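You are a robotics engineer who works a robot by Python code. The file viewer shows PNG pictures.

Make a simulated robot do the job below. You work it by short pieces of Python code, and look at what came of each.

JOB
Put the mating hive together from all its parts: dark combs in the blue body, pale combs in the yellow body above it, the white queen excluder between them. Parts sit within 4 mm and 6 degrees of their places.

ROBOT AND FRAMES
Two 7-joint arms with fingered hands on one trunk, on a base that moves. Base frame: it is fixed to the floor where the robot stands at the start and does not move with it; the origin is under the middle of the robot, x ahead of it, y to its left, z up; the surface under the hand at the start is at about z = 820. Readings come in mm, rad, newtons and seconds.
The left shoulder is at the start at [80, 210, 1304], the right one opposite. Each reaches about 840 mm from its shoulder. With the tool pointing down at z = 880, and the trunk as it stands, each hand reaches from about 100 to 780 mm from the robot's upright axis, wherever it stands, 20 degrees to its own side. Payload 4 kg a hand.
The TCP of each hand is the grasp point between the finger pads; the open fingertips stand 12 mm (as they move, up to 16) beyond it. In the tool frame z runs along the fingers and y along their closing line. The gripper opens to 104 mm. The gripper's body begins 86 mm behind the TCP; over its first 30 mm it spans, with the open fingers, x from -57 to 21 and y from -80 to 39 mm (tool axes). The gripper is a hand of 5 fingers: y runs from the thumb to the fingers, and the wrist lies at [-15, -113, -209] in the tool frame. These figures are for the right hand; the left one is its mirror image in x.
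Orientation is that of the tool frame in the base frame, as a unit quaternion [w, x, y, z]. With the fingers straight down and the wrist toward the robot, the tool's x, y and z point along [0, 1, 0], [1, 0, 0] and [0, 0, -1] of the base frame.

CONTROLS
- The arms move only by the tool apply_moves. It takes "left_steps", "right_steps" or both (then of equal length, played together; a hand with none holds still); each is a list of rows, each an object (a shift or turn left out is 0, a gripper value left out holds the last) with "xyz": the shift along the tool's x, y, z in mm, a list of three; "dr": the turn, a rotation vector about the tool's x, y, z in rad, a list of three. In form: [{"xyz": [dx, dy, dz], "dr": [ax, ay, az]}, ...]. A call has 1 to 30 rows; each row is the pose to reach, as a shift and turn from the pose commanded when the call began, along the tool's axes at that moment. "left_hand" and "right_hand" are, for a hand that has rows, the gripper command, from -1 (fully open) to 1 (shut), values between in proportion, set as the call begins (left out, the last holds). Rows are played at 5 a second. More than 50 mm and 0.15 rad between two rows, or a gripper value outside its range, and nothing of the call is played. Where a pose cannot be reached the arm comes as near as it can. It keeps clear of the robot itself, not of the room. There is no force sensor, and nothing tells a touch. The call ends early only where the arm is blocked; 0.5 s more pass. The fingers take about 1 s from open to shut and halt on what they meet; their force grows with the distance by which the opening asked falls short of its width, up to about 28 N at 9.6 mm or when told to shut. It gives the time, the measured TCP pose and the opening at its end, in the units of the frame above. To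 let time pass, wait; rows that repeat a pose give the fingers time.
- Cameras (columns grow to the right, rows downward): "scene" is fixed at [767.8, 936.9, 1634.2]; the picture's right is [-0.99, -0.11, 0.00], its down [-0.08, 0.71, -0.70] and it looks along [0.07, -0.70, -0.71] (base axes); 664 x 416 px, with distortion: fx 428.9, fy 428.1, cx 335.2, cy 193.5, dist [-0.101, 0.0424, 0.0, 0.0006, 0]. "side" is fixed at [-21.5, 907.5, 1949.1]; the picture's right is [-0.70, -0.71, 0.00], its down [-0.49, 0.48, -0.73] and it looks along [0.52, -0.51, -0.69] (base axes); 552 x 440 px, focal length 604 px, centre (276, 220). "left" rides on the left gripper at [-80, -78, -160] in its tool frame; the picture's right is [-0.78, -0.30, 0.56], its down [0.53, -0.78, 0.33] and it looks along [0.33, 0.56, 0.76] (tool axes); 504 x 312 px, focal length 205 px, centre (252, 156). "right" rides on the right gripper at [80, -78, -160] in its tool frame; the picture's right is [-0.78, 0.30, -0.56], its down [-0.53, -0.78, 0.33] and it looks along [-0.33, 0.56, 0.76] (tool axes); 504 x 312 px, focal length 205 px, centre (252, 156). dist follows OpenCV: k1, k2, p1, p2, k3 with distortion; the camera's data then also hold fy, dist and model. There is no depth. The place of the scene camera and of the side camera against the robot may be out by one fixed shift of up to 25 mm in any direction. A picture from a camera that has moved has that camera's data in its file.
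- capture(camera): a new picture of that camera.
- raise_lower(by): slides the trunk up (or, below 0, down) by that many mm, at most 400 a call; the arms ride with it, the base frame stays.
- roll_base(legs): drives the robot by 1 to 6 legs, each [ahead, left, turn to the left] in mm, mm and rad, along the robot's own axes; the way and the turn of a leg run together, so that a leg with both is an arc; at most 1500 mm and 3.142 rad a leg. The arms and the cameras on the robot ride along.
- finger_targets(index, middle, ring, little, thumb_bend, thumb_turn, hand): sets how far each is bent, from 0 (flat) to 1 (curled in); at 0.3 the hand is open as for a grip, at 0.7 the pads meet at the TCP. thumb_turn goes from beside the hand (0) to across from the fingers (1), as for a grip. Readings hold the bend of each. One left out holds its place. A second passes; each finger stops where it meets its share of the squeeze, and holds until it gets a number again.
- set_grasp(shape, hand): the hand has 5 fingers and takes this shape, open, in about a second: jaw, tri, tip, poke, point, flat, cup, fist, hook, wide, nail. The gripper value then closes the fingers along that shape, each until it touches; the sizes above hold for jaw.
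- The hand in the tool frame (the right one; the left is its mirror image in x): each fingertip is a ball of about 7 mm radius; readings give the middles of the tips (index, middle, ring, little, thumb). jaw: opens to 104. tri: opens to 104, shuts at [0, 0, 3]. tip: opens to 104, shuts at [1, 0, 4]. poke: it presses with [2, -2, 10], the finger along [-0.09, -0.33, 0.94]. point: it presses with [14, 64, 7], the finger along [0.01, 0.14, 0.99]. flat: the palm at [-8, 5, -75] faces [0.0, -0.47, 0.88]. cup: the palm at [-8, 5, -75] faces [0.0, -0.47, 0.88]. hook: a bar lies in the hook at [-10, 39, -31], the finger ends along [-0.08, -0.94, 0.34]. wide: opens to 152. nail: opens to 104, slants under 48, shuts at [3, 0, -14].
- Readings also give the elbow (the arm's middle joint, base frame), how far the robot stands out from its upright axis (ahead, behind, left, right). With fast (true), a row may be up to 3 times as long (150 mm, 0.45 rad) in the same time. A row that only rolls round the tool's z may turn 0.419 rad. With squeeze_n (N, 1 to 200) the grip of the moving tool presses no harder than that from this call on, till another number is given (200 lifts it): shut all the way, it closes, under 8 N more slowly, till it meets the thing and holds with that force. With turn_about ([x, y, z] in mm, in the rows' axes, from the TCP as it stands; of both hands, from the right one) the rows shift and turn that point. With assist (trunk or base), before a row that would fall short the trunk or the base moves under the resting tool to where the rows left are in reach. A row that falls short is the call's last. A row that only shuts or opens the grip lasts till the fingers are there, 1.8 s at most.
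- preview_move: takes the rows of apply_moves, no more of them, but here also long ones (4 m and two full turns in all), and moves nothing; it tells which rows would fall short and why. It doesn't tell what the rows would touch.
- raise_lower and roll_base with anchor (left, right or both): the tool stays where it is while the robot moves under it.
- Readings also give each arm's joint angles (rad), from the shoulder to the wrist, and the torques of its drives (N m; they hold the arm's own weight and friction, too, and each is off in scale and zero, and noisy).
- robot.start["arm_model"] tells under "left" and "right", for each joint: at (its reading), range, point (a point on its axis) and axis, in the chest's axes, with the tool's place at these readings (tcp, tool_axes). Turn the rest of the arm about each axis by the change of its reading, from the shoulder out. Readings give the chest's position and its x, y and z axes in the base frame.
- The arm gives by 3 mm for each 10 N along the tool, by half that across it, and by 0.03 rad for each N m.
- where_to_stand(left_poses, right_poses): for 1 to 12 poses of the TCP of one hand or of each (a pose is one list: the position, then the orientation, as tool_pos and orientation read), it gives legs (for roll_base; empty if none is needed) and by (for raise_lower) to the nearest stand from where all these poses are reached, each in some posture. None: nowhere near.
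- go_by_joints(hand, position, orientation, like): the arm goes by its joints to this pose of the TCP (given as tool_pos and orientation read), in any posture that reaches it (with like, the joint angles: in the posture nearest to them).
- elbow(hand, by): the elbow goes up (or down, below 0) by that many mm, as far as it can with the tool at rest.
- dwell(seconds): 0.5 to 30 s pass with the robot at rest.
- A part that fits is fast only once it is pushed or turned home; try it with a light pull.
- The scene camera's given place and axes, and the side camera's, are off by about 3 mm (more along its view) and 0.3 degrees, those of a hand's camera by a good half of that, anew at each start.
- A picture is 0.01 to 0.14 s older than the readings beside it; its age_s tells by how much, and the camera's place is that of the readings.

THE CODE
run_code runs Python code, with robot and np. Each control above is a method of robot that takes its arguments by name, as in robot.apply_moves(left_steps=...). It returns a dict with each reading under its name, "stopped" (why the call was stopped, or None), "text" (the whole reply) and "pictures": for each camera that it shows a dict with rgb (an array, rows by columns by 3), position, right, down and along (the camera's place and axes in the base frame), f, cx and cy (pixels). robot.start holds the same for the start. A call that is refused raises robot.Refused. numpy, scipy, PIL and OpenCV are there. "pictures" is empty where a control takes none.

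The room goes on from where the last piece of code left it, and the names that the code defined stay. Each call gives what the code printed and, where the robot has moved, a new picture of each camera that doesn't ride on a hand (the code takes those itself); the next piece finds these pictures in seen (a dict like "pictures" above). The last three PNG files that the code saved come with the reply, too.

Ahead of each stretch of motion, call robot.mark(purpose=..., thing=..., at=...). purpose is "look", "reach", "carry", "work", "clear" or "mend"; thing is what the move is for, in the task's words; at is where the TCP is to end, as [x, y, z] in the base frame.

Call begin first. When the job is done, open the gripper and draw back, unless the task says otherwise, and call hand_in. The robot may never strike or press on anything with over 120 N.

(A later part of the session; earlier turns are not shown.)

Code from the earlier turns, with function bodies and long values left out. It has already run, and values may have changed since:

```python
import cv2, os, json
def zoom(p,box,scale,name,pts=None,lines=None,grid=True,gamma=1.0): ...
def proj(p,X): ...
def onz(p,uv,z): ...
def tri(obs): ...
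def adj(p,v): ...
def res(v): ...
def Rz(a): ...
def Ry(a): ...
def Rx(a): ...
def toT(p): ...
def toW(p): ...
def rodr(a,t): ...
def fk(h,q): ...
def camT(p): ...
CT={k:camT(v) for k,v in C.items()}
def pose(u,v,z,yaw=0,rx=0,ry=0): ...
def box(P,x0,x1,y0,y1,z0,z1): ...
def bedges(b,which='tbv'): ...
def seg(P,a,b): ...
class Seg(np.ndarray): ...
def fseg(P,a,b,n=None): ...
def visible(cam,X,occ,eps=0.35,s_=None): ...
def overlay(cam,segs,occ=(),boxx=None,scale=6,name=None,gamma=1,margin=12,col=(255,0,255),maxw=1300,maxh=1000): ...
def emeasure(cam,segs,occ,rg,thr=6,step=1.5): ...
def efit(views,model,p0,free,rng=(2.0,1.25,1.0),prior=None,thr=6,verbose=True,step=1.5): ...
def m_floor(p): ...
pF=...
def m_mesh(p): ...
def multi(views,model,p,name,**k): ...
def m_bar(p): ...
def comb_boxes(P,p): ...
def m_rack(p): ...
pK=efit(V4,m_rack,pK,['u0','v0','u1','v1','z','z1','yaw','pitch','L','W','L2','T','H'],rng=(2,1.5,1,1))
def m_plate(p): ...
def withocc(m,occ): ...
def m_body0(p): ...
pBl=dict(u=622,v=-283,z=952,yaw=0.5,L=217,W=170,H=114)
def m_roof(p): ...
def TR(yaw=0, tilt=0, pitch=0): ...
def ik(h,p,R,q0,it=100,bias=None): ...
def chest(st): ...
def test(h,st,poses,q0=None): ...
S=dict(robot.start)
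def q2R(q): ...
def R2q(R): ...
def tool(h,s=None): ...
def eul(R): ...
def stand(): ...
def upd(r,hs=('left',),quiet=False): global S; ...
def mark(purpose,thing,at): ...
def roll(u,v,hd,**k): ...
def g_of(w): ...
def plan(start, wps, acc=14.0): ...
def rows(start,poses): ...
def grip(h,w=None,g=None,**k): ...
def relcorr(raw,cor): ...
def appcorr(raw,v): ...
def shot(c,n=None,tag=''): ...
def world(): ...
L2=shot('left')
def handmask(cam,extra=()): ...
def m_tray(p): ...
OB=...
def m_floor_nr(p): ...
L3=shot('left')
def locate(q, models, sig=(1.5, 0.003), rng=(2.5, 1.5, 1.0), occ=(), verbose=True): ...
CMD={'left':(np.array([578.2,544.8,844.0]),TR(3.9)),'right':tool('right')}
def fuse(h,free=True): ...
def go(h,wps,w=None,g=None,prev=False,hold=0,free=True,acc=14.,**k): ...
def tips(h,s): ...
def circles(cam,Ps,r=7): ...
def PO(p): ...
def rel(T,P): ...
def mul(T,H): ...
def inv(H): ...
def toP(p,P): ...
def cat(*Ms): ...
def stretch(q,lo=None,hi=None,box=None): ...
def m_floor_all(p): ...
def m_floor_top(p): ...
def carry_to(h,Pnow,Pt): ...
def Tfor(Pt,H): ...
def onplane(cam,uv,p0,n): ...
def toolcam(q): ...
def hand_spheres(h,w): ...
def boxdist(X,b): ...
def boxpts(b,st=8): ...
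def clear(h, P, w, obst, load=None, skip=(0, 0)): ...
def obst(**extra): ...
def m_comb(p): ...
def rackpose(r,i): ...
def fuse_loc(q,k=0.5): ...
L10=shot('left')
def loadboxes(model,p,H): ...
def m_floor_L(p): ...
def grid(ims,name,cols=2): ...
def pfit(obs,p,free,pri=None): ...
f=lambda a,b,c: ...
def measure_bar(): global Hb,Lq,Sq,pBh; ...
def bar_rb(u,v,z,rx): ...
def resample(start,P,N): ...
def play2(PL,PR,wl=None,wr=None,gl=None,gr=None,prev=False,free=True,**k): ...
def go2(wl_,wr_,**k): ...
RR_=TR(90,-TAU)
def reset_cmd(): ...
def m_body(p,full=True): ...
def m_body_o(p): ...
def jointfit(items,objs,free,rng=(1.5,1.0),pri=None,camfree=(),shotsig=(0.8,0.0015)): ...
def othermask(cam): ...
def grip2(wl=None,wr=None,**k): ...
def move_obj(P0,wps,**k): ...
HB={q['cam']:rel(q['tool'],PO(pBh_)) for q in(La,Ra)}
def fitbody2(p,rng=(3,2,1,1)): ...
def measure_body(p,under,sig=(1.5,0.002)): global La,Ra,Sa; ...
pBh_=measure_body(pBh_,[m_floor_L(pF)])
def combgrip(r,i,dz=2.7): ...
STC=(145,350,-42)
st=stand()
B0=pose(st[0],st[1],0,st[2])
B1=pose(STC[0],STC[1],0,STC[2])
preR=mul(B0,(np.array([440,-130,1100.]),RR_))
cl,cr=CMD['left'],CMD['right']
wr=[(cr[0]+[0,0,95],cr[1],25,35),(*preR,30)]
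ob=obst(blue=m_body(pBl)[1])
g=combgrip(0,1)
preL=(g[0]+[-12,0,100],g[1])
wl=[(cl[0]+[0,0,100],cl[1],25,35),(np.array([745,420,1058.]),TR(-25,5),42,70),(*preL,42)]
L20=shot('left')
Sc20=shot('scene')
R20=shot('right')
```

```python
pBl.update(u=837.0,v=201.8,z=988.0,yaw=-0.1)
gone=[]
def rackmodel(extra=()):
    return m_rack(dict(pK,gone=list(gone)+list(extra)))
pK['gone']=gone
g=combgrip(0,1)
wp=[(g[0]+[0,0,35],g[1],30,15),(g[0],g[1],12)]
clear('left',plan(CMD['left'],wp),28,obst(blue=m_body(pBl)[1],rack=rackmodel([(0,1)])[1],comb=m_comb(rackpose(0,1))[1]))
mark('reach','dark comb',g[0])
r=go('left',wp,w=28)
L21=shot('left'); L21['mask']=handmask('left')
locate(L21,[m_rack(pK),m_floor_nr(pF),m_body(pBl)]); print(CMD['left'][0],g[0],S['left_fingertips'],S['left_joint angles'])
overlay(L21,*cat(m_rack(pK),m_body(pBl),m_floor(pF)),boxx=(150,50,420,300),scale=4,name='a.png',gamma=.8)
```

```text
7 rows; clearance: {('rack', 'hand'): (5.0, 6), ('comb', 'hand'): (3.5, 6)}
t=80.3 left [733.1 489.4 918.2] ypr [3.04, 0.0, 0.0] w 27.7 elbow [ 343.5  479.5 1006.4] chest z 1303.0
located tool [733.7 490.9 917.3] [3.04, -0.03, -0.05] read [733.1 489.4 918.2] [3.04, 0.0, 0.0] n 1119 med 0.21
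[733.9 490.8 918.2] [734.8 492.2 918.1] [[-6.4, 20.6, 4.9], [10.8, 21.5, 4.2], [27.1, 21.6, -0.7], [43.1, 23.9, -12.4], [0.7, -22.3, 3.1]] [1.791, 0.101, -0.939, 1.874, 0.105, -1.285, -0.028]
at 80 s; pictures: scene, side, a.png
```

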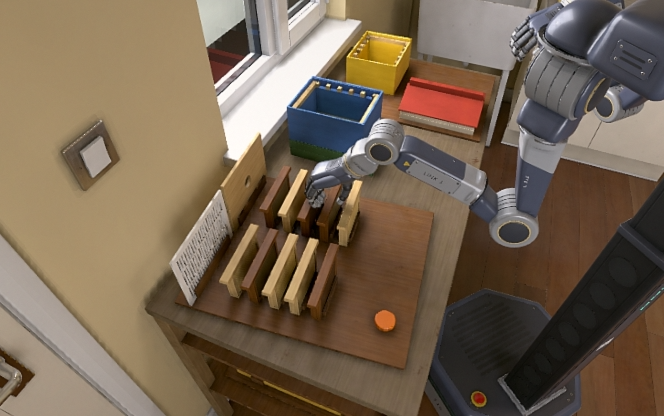

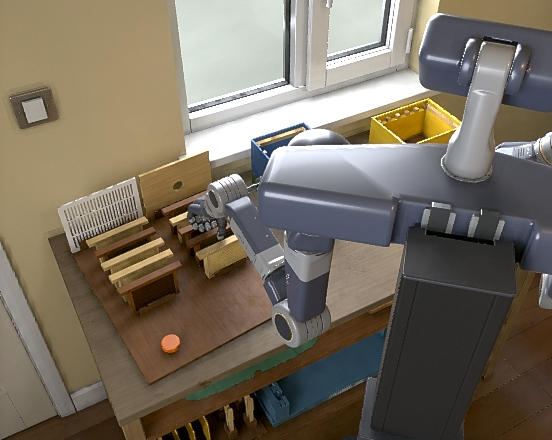

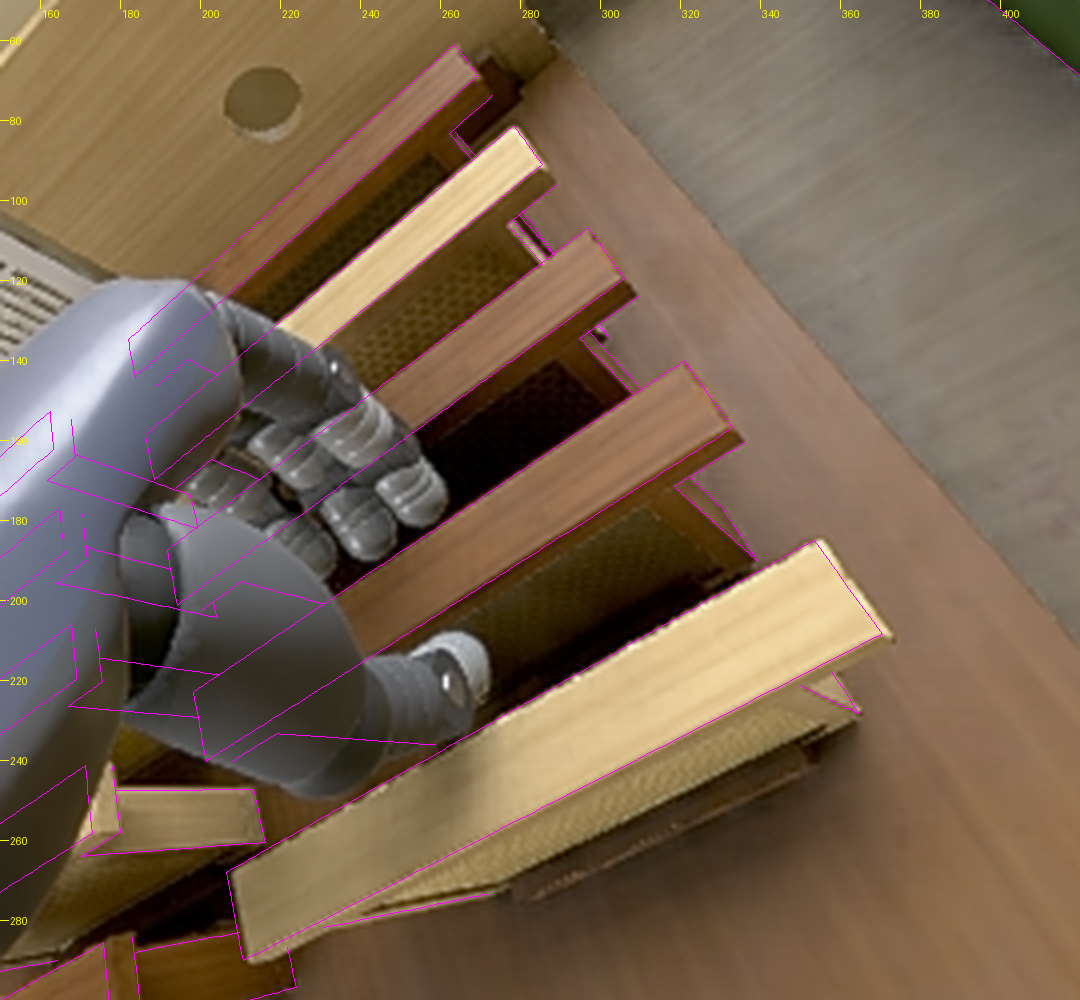

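```python
def combmask():
    m=np.zeros((312,504),np.uint8)
    P=np.array([(0,198),(58,198),(135,142),(172,115),(200,115),(240,135),(256,155),(266,178),(255,190),(240,200),(240,204),(265,198),(275,215),(266,232),(240,248),(215,246),(180,232),(168,270),(135,312),(0,312)])
    cv2.fillPoly(m,[P.astype(np.int32)],1); return m>0
CM=combmask()
r=grip('left',w=12.5)
L22=shot('left'); L22['mask']=CM; gone.append((0,1))
locate(L22,[m_rack(pK),m_floor_nr(pF),m_body(pBl)],occ=m_comb(rackpose(0,1))[1])
kh=efit([L22],withocc(m_comb,m_rack(pK)[1]),rackpose(0,1),['u','v','z','yaw','rx','ry'],prior=dict(z=1,rx=1,ry=3),rng=(3,2,1,1)); print(rackpose(0,1))
overlay(L22,*cat(m_comb(kh),m_rack(pK)),boxx=(150,50,420,300),scale=4,name='a.png',gamma=.8)
```

```text
t=81.4 left [733.1 489.1 918.2] ypr [2.95, 0.0, 0.0] w 15.1 elbow [ 343.5  479.5 1006.4] chest z 1303.0
[[-5.0, 13.7, 4.7], [11.4, 13.5, 4.2], [28.3, 12.6, 0.2], [43.4, 10.7, -11.8], [-0.8, -16.3, 1.9]]
located tool [733.8 490.8 917.3] [2.95, 0.03, -0.09] read [733.1 489.1 918.2] [2.95, 0.0, 0.0] n 1114 med 0.23
{'u': 733.67, 'v': 491.94, 'z': 915.2, 'yaw': 6.13, 'rx': 0.07, 'ry': 2.58} [(142, 0.08)]
{'u': np.float64(733.7824821694259), 'v': np.float64(492.1389848544178), 'z': np.float64(915.4254618233422), 'yaw': 5.1460256049484965, 'rx': 0, 'ry': 0}
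at 81 s; pictures: scene, side, a.png
```

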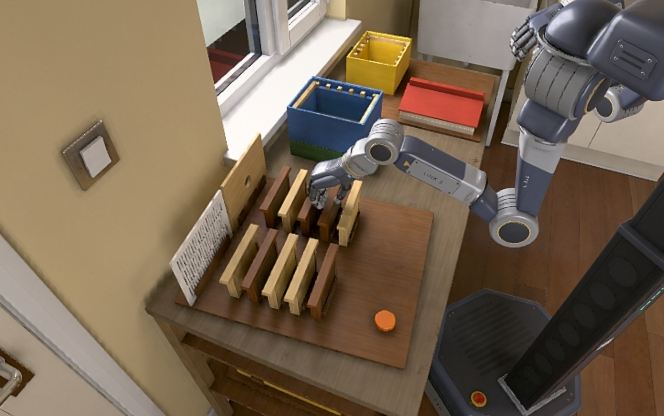

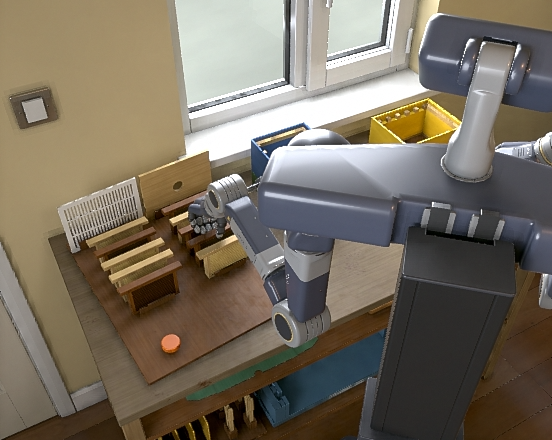

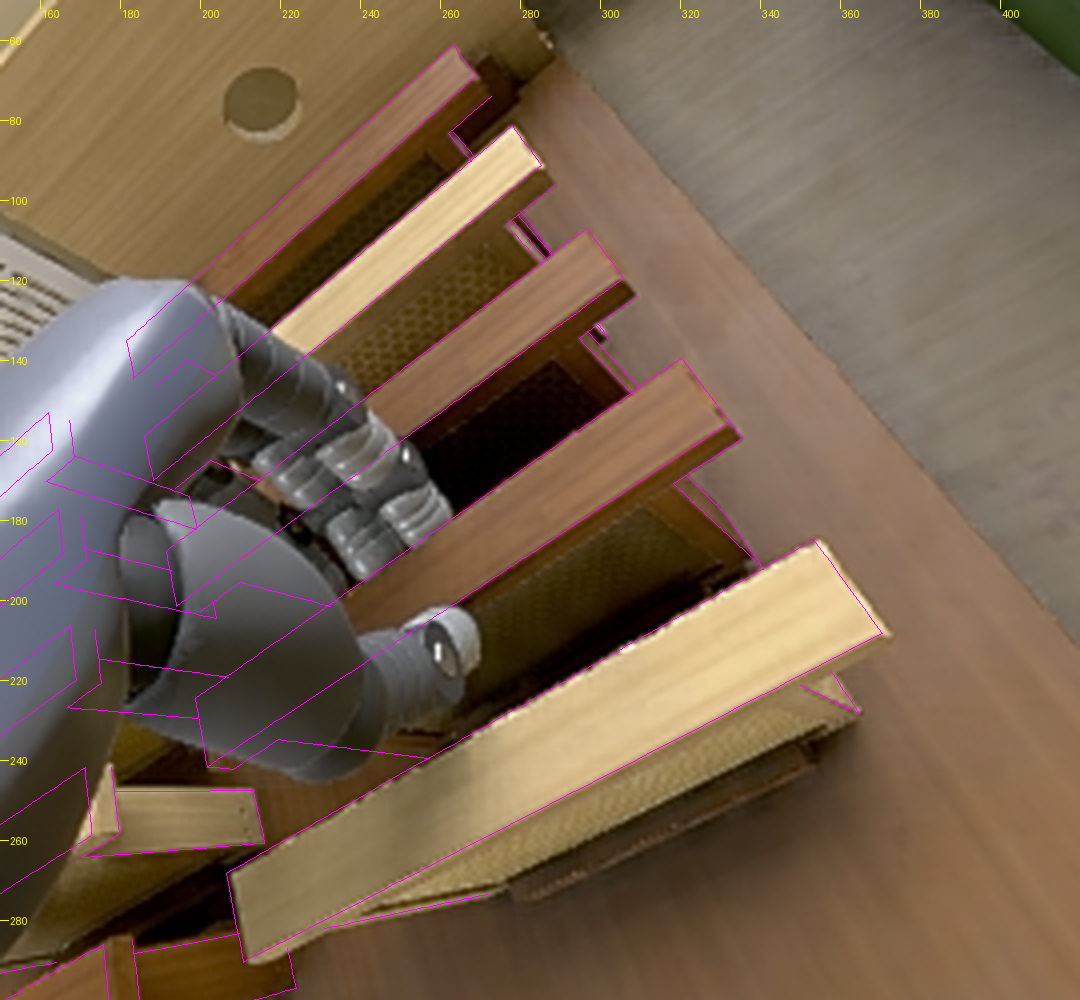

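```python
def slotpose(pb,i,z,du=0):
    P=PO(pb); o=P[0]+P[1]@[(i-2)*pb['pp']+du,0,0]; return pose(o[0],o[1],z,pb['yaw'] if abs(pb['yaw'])<45 else pb['yaw']-180)
def seat_z(pb): return pb['z']-pb['dl']+pK['T']
placed=[]
def hive_boxes(): return sum([m_comb(k)[1] for k in placed],[])
Hk=rel(L22['tool'],PO(kh)); fuse_loc(L22,0.3)
def comb_carry(pb,i,du=0,prev=False):
    c,Rc=CMD['left']; zt=pb['z']+100
    T1=Tfor(slotpose(pb,i,zt,du),Hk); top=max(T1[0][2]+22,c[2]+150)
    wp=[(c+[0,0,22],Rc,14,5),(np.array([c[0],c[1],top]),Rc,42,60 if top-c[2]<200 else 110),(np.array([T1[0][0],T1[0][1],top]),T1[1],42,40),(*T1,20)]
    clear('left',plan(CMD['left'],wp),15,obst(**HIVE()),load=loadboxes(m_comb,kh,Hk))
    if prev: return go('left',wp,prev=True)
    mark('carry','dark comb' if pb is pBl else 'pale comb',Tfor(slotpose(pb,i,seat_z(pb)+9,du),Hk)[0])
    return go('left',wp)
def HIVE(): return dict(blue=m_body(pBl)[1],combs=hive_boxes())
def comb_measure(pb,name='a.png',extra=()):
    global kh,Hk,Lk,Sk
    Lk=shot('left'); Lk['mask']=CM; Sk=shot('scene'); Sk['w']=0.6
    kh=toP(kh,mul(tool('left'),Hk)); U=[m_body(pb)]+[m_comb(k) for k in placed if abs(k['z']-pb['z'])<50]+list(extra)
    locate(Lk,[m_body(pb)]+list(extra),occ=m_comb(kh)[1]+hive_boxes(),sig=(1.5,0.002),rng=(3,2,1,1))
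    kh=toP(kh,mul(Lk['tool'],Hk))
    kh=efit([Lk,Sk],withocc(m_comb,cat(*U)[1]),kh,['u','v','z','yaw','rx','ry'],prior=dict(u=3,v=3,z=1.5,rx=2,ry=3),rng=(3,2,1,1)); Hk=rel(Lk['tool'],PO(kh))
    M=cat(m_comb(kh),*U)
    grid([overlay(Lk,*M,boxx=(170,70,420,312),scale=3.6,gamma=.8),overlay(Sk,*M,gamma=.8,maxw=900,maxh=870)],name)
    print('cmd',CMD['left'][0],'tq',S['left_joint torques'],'w',S['left_width'])
comb_carry(pBl,4,-1,prev=True)
r=comb_carry(pBl,4,-1)
comb_measure(pBl)
```

```text
16 rows; clearance: {('table', 'load'): (17.7, 0), ('rack', 'hand'): (13.7, 0), ('rack', 'load'): (22.0, 0), ('blue', 'load'): (23.8, 15)}
16 rows; every row is in reach
left fingertips at the last pose, as now bent (base frame): [[938.0, -62.0, 1088.0], [943.0, -47.0, 1088.0], [946.0, -30.0, 1092.0], [950.0, -15.0, 1104.0], [911.0, -48.0, 1089.0]]
16 rows; clearance: {('table', 'load'): (17.7, 0), ('rack', 'hand'): (13.7, 0), ('rack', 'load'): (22.0, 0), ('blue', 'load'): (23.8, 15)}
t=85.6 left [ 908.2  199.6 1091.4] ypr [-3.11, -2.61, 0.1] w 15.4 elbow [ 610.6  427.9 1160.1] chest z 1304.0
located tool [ 909.3  200.2 1093.1] [-3.17, -2.64, 0.06] read [ 908.2  199.6 1091.4] [-3.11, -2.61, 0.1] n 444 med 0.08
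{'u': 909.38, 'v': 200.77, 'z': 1085.97, 'yaw': -0.16, 'rx': -2.6, 'ry': -1.7} [(136, 0.07), (78, 0.14)]
cmd [ 906.7  200.2 1090.5] tq [0.12, 14.59, 3.56, 5.82, -0.46, 0.71, -0.03] w 15.4
at 86 s; pictures: scene, side, a.png
```

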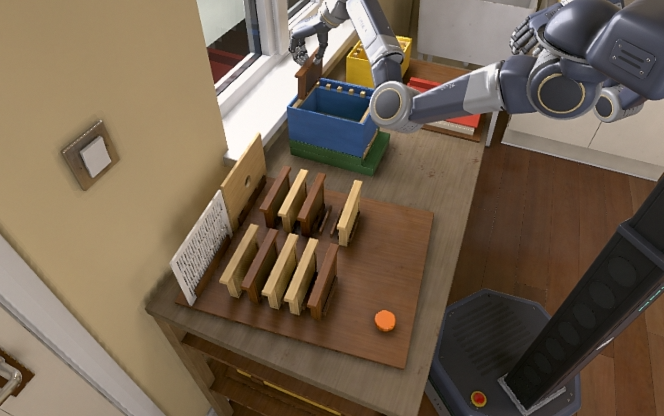

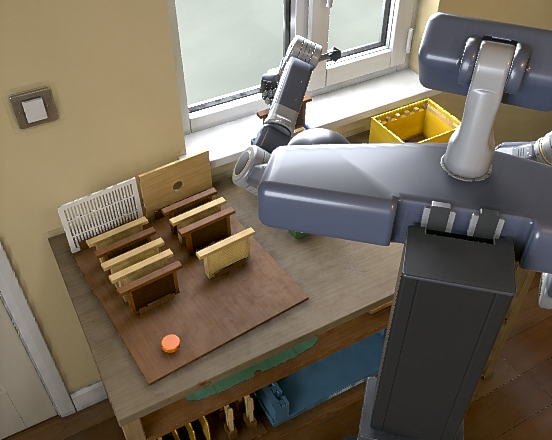

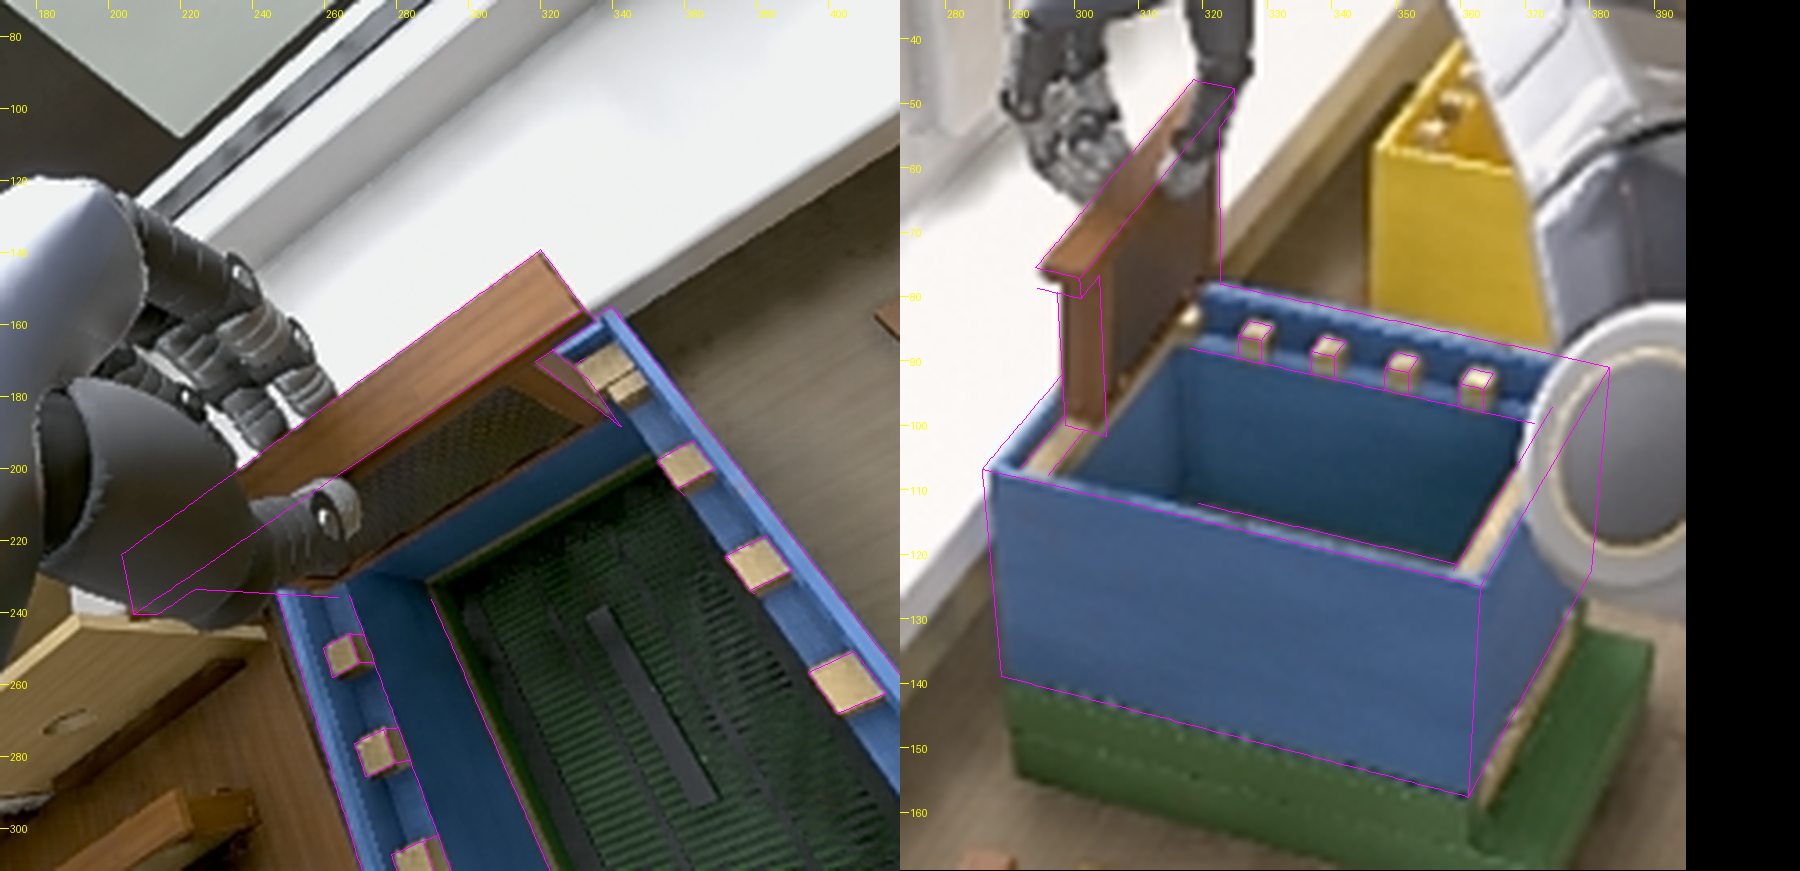

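```python
Hk0=rel(L22['tool'],PO(dict(u=733.67,v=491.94,z=915.2,yaw=6.13,rx=0.07,ry=2.58)))
k1=toP(kh,mul(Lk['tool'],Hk0)); print({k:round(v,2) for k,v in k1.items()})
Sk['mask']=np.zeros((416,664),bool); Sk['mask'][:68,285:318]=True; Sk['mask'][:60,:]=True
mdl=withocc(m_comb,m_body(pBl)[1])
k2=efit([Lk,Sk],mdl,k1,['u','v','yaw','ry'],prior=dict(u=3,v=3,ry=3),rng=(2,1,1))
k3=efit([Lk,Sk],mdl,k2,['u','v','z','yaw','rx','ry'],prior=dict(u=3,v=3,ry=3,z=0.5,rx=0.5),rng=(1,1))
M=cat(m_comb(k3),m_body(pBl))
grid([overlay(Lk,*M,boxx=(270,125,370,215),scale=9,gamma=.8),overlay(Sk,*M,boxx=(285,40,335,108),scale=12,gamma=.8)],'a.png')
```

```text
{'u': np.float64(909.41), 'v': np.float64(201.36), 'z': np.float64(1091.03), 'yaw': np.float64(0.01), 'rx': np.float64(0.06), 'ry': np.float64(-0.1)}
{'u': 906.51, 'v': 200.81, 'yaw': 1.34, 'ry': 0.02} [(120, 0.09), (41, 0.36)]
{'u': 907.05, 'v': 200.78, 'z': 1090.13, 'yaw': 1.86, 'rx': 1.16, 'ry': -0.4} [(124, 0.09), (42, 0.28)]
at 86 s; pictures: a.png
```

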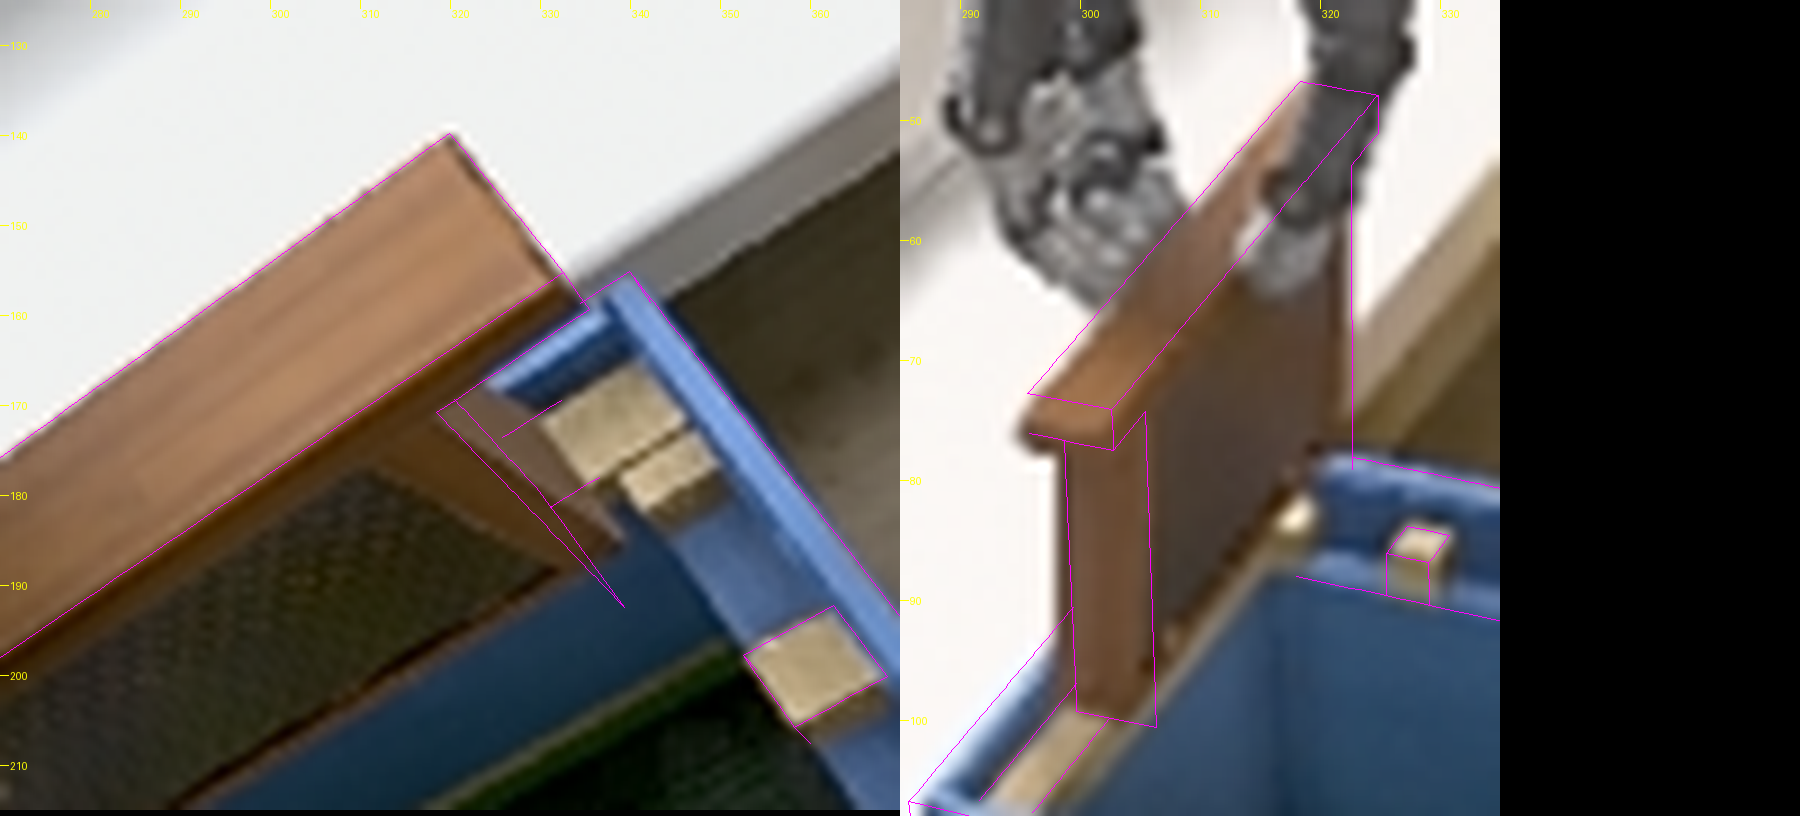

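```python
grid([zoom(Lk,(230,130,350,245),8,None,gamma=.55),zoom(Sk,(285,45,335,108),14,None,gamma=.6)],'a.png')
```

```text
at 86 s; pictures: a.png
```

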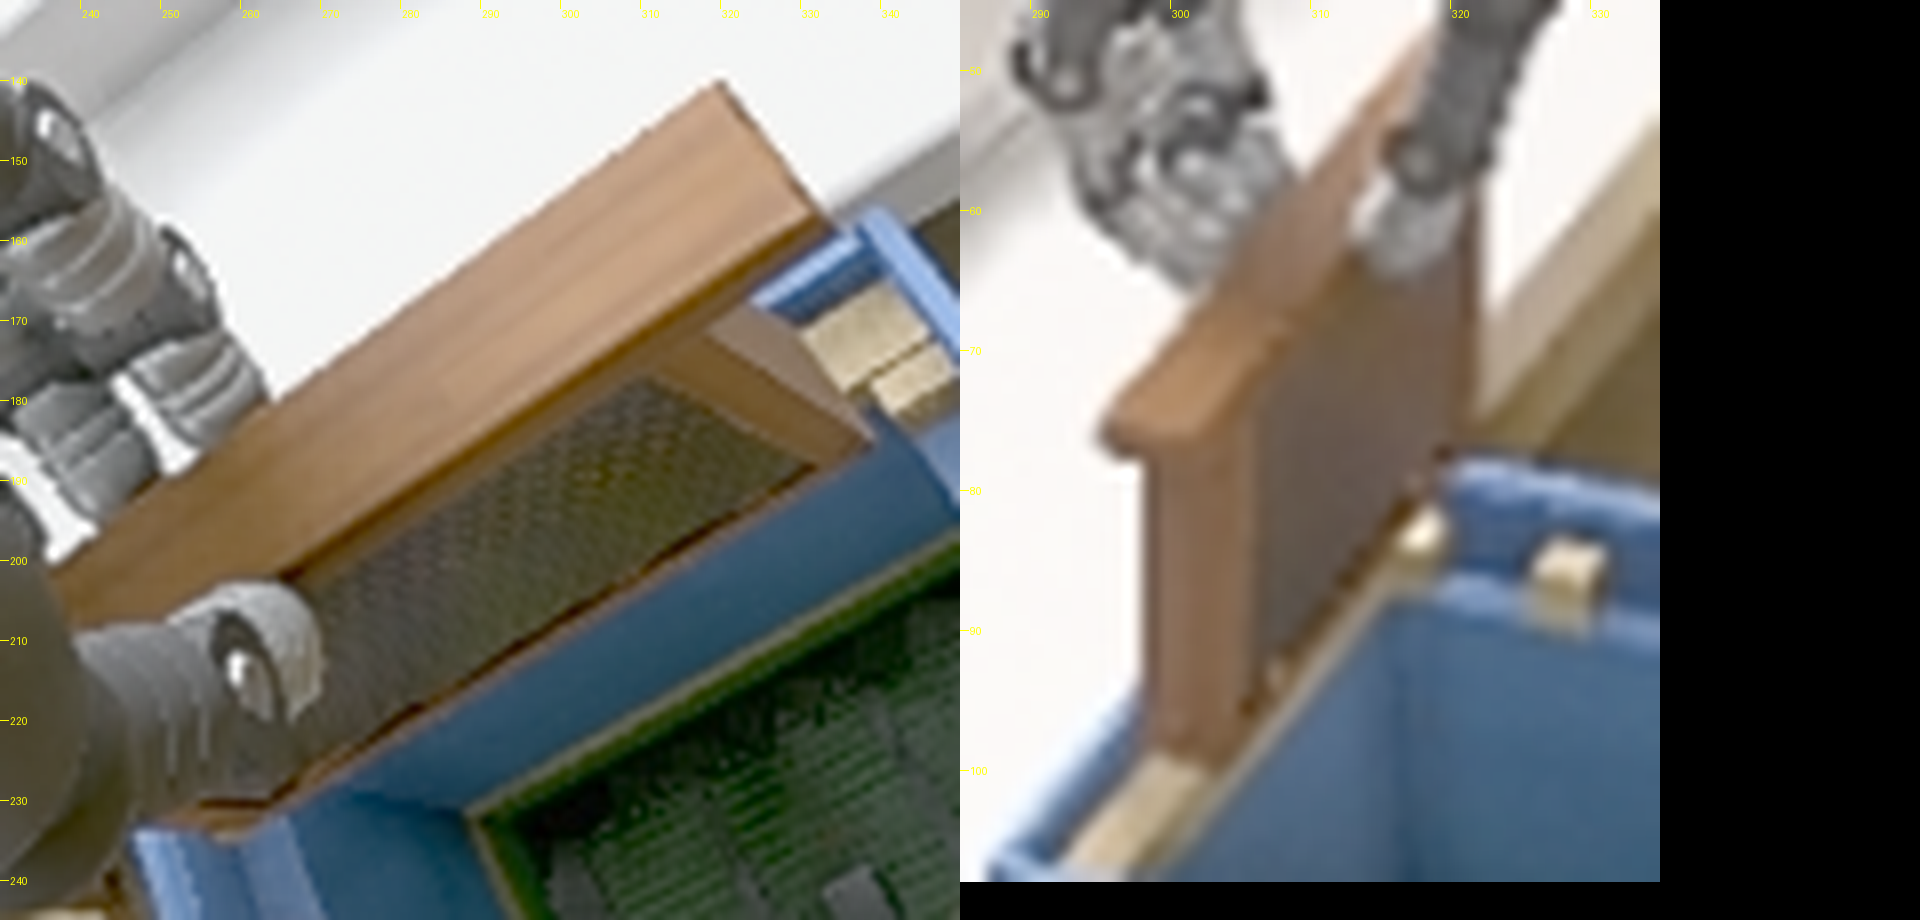

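```python
_mc=m_comb
def m_comb(p):
    S_,occ=_mc(p); P=PO(p); L,w,T,H,l=pK['L']/2,pK['W']/2,pK['T'],pK['H'],pK['L2']/2
    return S_+[fseg(P,(-w,-l,-H),(-w,l,-H)),fseg(P,(w,-l,-H),(w,l,-H))],occ
L_,w_,T_,H_,l_=pK['L']/2,pK['W']/2,pK['T'],pK['H'],pK['L2']/2
k4=pfit([(Lk,(w_,-L_,0),(320,140)),(Lk,(-w_,-L_,0),(331.7,156)),(Lk,(-w_,-L_,-T_),(335,159)),(Lk,(-w_,-l_,-T_),(318.3,171.5)),(Lk,(-w_,-l_,-H_),(339.3,184.5)),(Lk,(-w_,l_,-H_),(260,235.5)),(Lk,(w_,-l_,-H_),(330,171.5)),
  (Sk,(w_,L_,0),(294.5,75.2)),(Sk,(w_,l_,-H_),(298,98.3)),(Sk,(-w_,l_,-H_),(304.5,100))],k1,['u','v','z','yaw','rx','ry'])
mdl=withocc(m_comb,m_body(pBl)[1])
k5=efit([Lk,Sk],mdl,k4,['u','v','z','yaw','rx','ry'],rng=(1.5,1,1))
print(rel(Lk['tool'],PO(k5))[0],Hk0[0])
M=cat(m_comb(k5),m_body(pBl))
grid([overlay(Lk,*M,boxx=(230,130,350,245),scale=8,gamma=.7),overlay(Sk,*M,boxx=(285,40,335,108),scale=12,gamma=.8)],'a.png')
```

```text
{'u': 905.88, 'v': 201.3, 'z': 1090.44, 'yaw': 0.92, 'rx': -2.36, 'ry': -5.89} [-1.  -0.6  0.6  0.3  0.2  0.3 -0.2 -0.4 -0.2  0.8  1.4 -0.9 -0.5  0.7  1.  -1.1 -0.3 -0.  -0.3  0.3]
{'u': 911.81, 'v': 200.84, 'z': 1081.83, 'yaw': 0.11, 'rx': -2.04, 'ry': -5.04} [(182, 0.12), (42, 0.22)]
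[ 0.7  2.  11.4] [ 1.1 -0.1  2.1]
at 86 s; pictures: a.png
```

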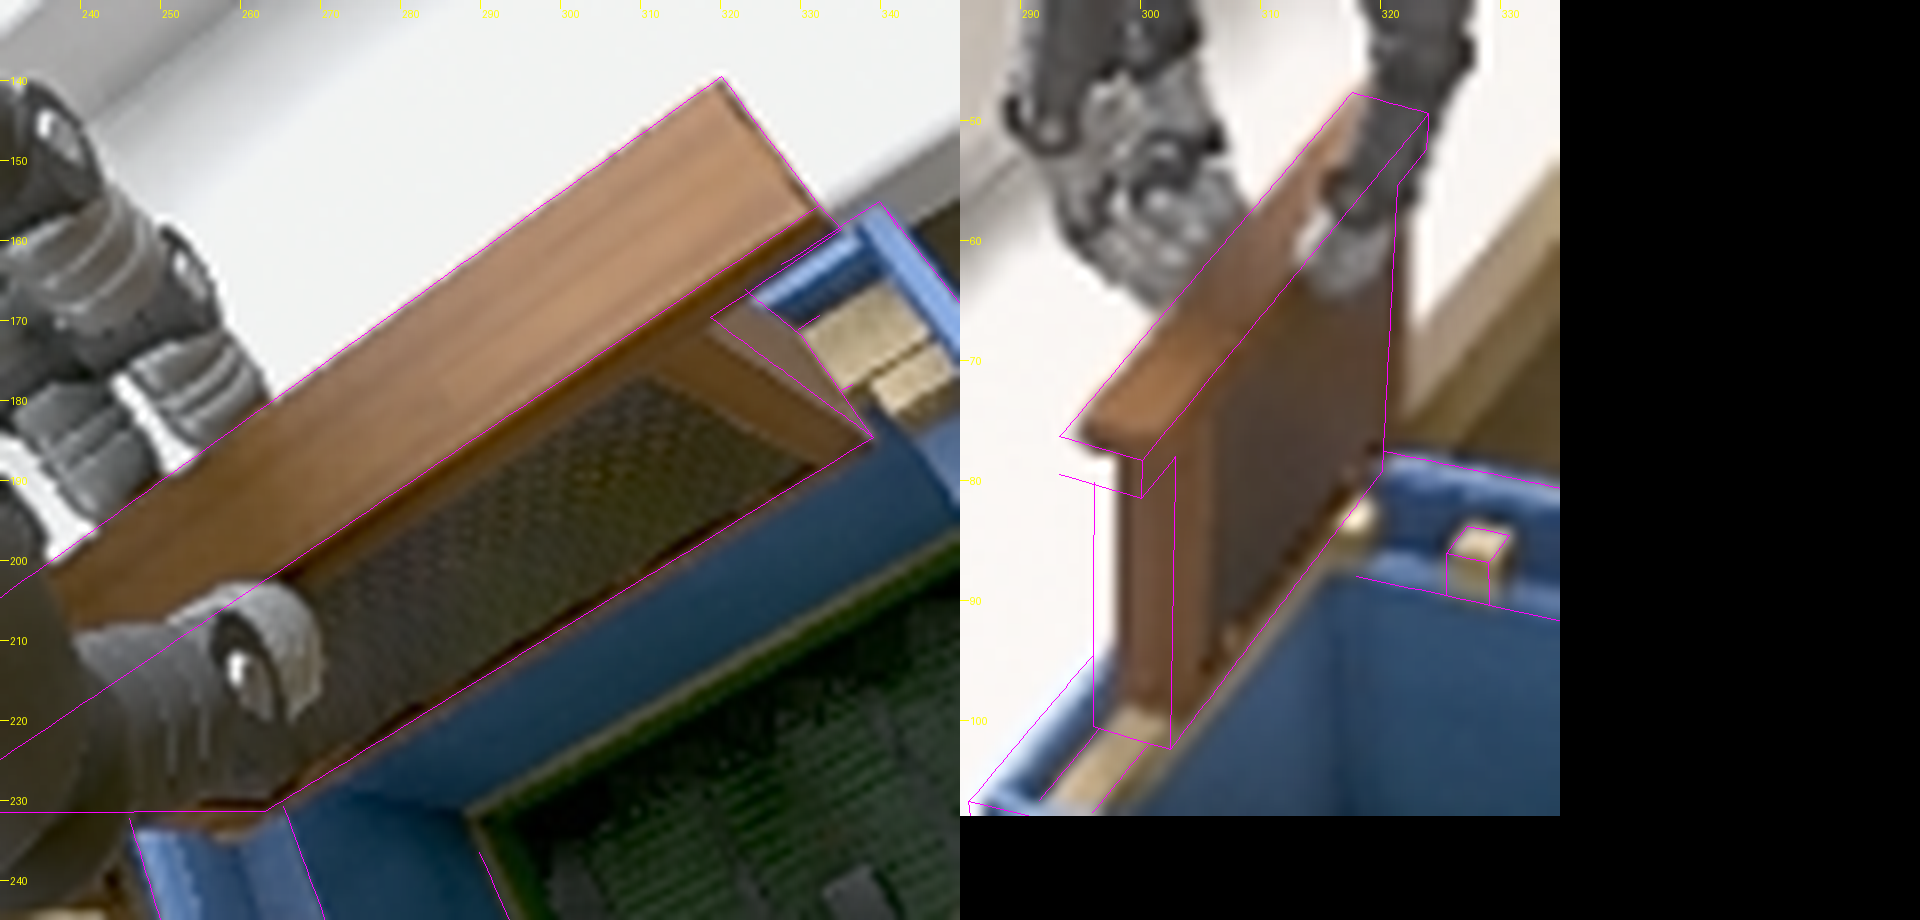

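```python
pK['W2']=17.5
def comb_boxes(P,p):
    L,w=p['L']/2,p['W']/2
    return box(P,-w,w,-L,L,-p['T'],0), box(P,-p['W2']/2,p['W2']/2,-p['L2']/2,p['L2']/2,-p['H'],-p['T'])
def comb_model(P,p,bottom=True):
    t,b=comb_boxes(P,p); L,w,T,H,l,x=p['L']/2,p['W']/2,p['T'],p['H'],p['L2']/2,p['W2']/2
    S_=bedges(t,'t')
    for s_ in(1,-1):
        S_+=[fseg(P,(-w,s_*L,-T),(w,s_*L,-T),(0,s_,0)),fseg(P,(-w,s_*(l+2),-T),(-w,s_*L,-T),(-1,0,0)),fseg(P,(-w,s_*L,0),(-w,s_*L,-T)),fseg(P,(w,s_*L,0),(w,s_*L,-T)),
             fseg(P,(-x,s_*l,-T),(-x,s_*l,-H)),fseg(P,(x,s_*l,-T),(x,s_*l,-H)),fseg(P,(-x,s_*l,-H),(x,s_*l,-H))]
        if bottom: S_+=[fseg(P,(s_*x,-l,-H),(s_*x,l,-H))]
        else: S_+=[fseg(P,(-x,s_*l,-H),(-x,s_*(l-10),-H))]
    return S_,[t,b]
def m_comb(p): return comb_model(PO(p),pK)
def m_rack(p):
    Ms=[]
    for r in range(2):
        for i in range(5):
            if (r,i) in p.get('gone',()): continue
            P=pose(p['u%d'%r],p['v%d'%r],p['z'],p['yaw']); Ms.append(comb_model((P[0]+P[1]@[i*p['pitch'],0,0],P[1]),p,False))
    return cat(*Ms)
pK0=dict(pK,gone=[]); OB['K']=(m_rack,pK0)
jointfit([(L2,['K']),(L3,['K']),(L10,['K']),(CT['scene'],['K']),(CT['side'],['K']),(CT['right'],['K'])],OB,dict(K=['L','W','W2','L2','H','T','z']),rng=(1.5,1),pri=dict(z=0.3))
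overlay(L10,*m_rack(pK0),boxx=(160,0,400,150),scale=6,name='a.png',gamma=.6)
```

```text
K {'L': 154.51, 'W': 18.93, 'W2': 20.52, 'L2': 119.84, 'H': 86.77, 'T': 9.22, 'z': 915.42}
[(0, 'K', 964, 0.08), (1, 'K', 1042, 0.1), (2, 'K', 781, 0.13), (3, 'K', 847, 0.13), (4, 'K', 784, 0.08), (5, 'K', 157, 0.19)]
0 left tool [585.1 498.4 880.5] [3.56, -0.0, 0.03] minus read [0.3 0.1 0.2]
1 left tool [579.2 543.7 846.2] [3.97, -0.14, -0.04] minus read [ 0.8 -0.4  1.1]
2 left tool [585.4 710.2 875.8] [-0.53, 0.14, -0.09] minus read [-0.3 -0.1 -0.2]
5 right tool [ 487.3   71.6 1100.6] [15.69, 0.3, -0.1] minus read [-0.5 -0.2 -0.2]
at 86 s; pictures: a.png
```

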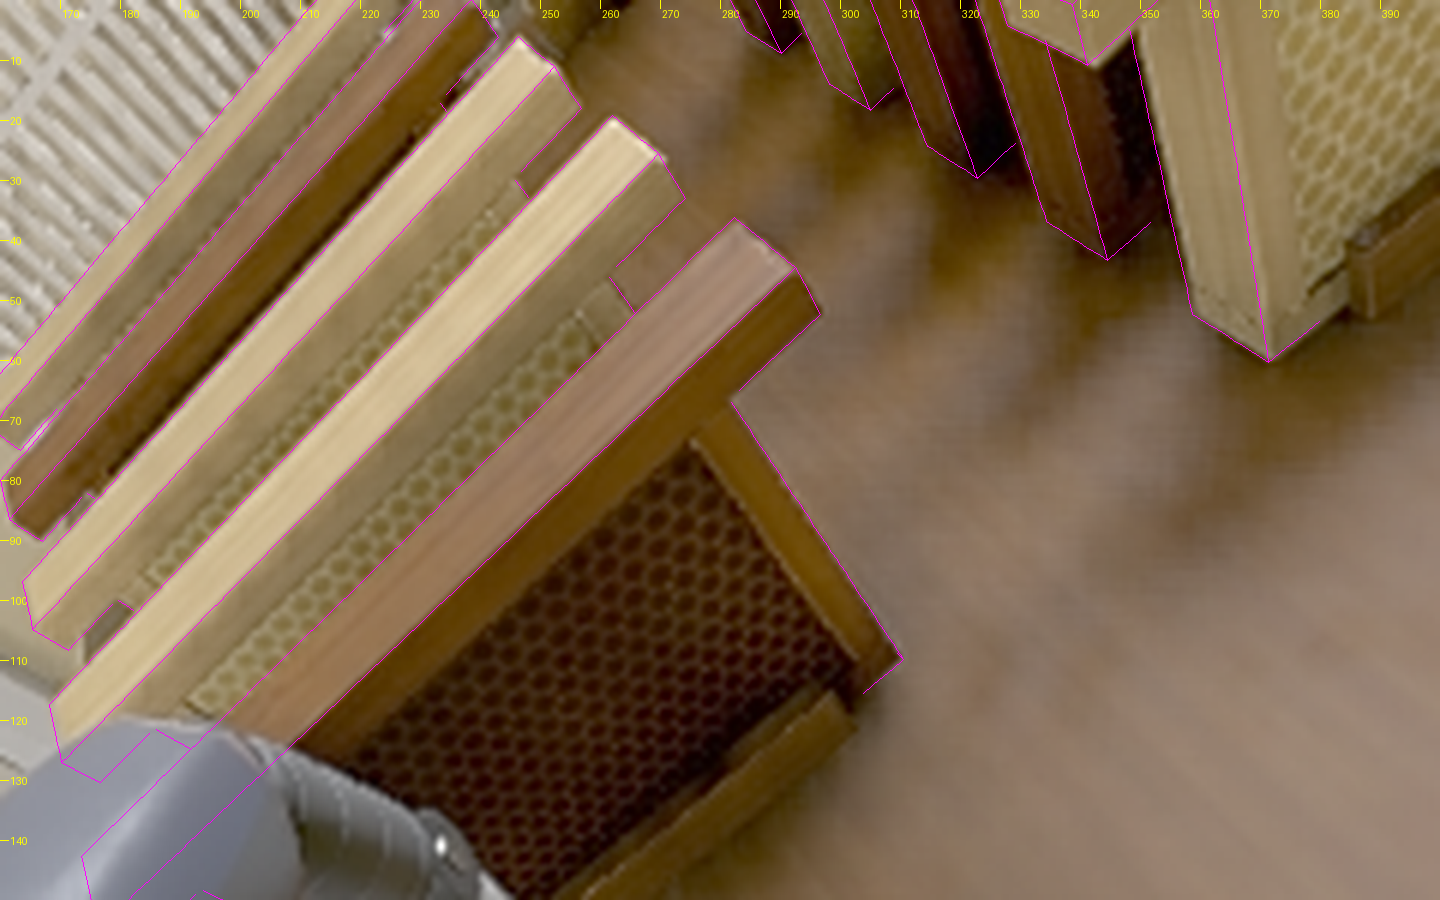

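```python
pK['W2']=19.3
def combfit(k,views,occ,sweep=True):
    mdl=withocc(m_comb,occ); best=None
    for dry in((0,-3,-6,3) if sweep else (0,)):
        for drx in((0,-2.5,2.5) if sweep else (0,)):
            q=efit(views,mdl,dict(k,ry=k['ry']+dry,rx=k['rx']+drx),['u','v','z','yaw','rx','ry'],prior=dict(u=0.25,v=0.25,z=0.08,yaw=1,rx=1,ry=2),rng=(2,1.25),verbose=False)
            sg,oc=mdl(q); sc=0
            for c in views:
                m_=emeasure(c,sg,oc,1.0); Sg=np.array([np.asarray(a) for a in sg]); kk=m_[:,0].astype(int); X=Sg[kk,0]+m_[:,1:2]*(Sg[kk,1]-Sg[kk,0])
                e=((proj(c,X)-m_[:,2:4])*m_[:,4:6]).sum(1); sc+=(m_[:,6]*np.exp(-0.5*(e/0.4)**2)).sum()
            if best is None or sc>best[0]: best=(sc,q)
    print('comb',{a:round(float(b),2) for a,b in best[1].items()},'score',round(best[0])); return best[1]
k6=combfit(k1,[Lk,Sk],m_body(pBl)[1])
M=cat(m_comb(k6),m_body(pBl))
grid([overlay(Lk,*M,boxx=(230,130,350,245),scale=8,gamma=.7),overlay(Sk,*M,boxx=(285,40,335,108),scale=12,gamma=.8)],'a.png')
```

```text
comb {'u': 910.76, 'v': 200.85, 'z': 1083.87, 'yaw': 0.27, 'rx': -1.53, 'ry': -5.31} score 168
at 86 s; pictures: a.png
```

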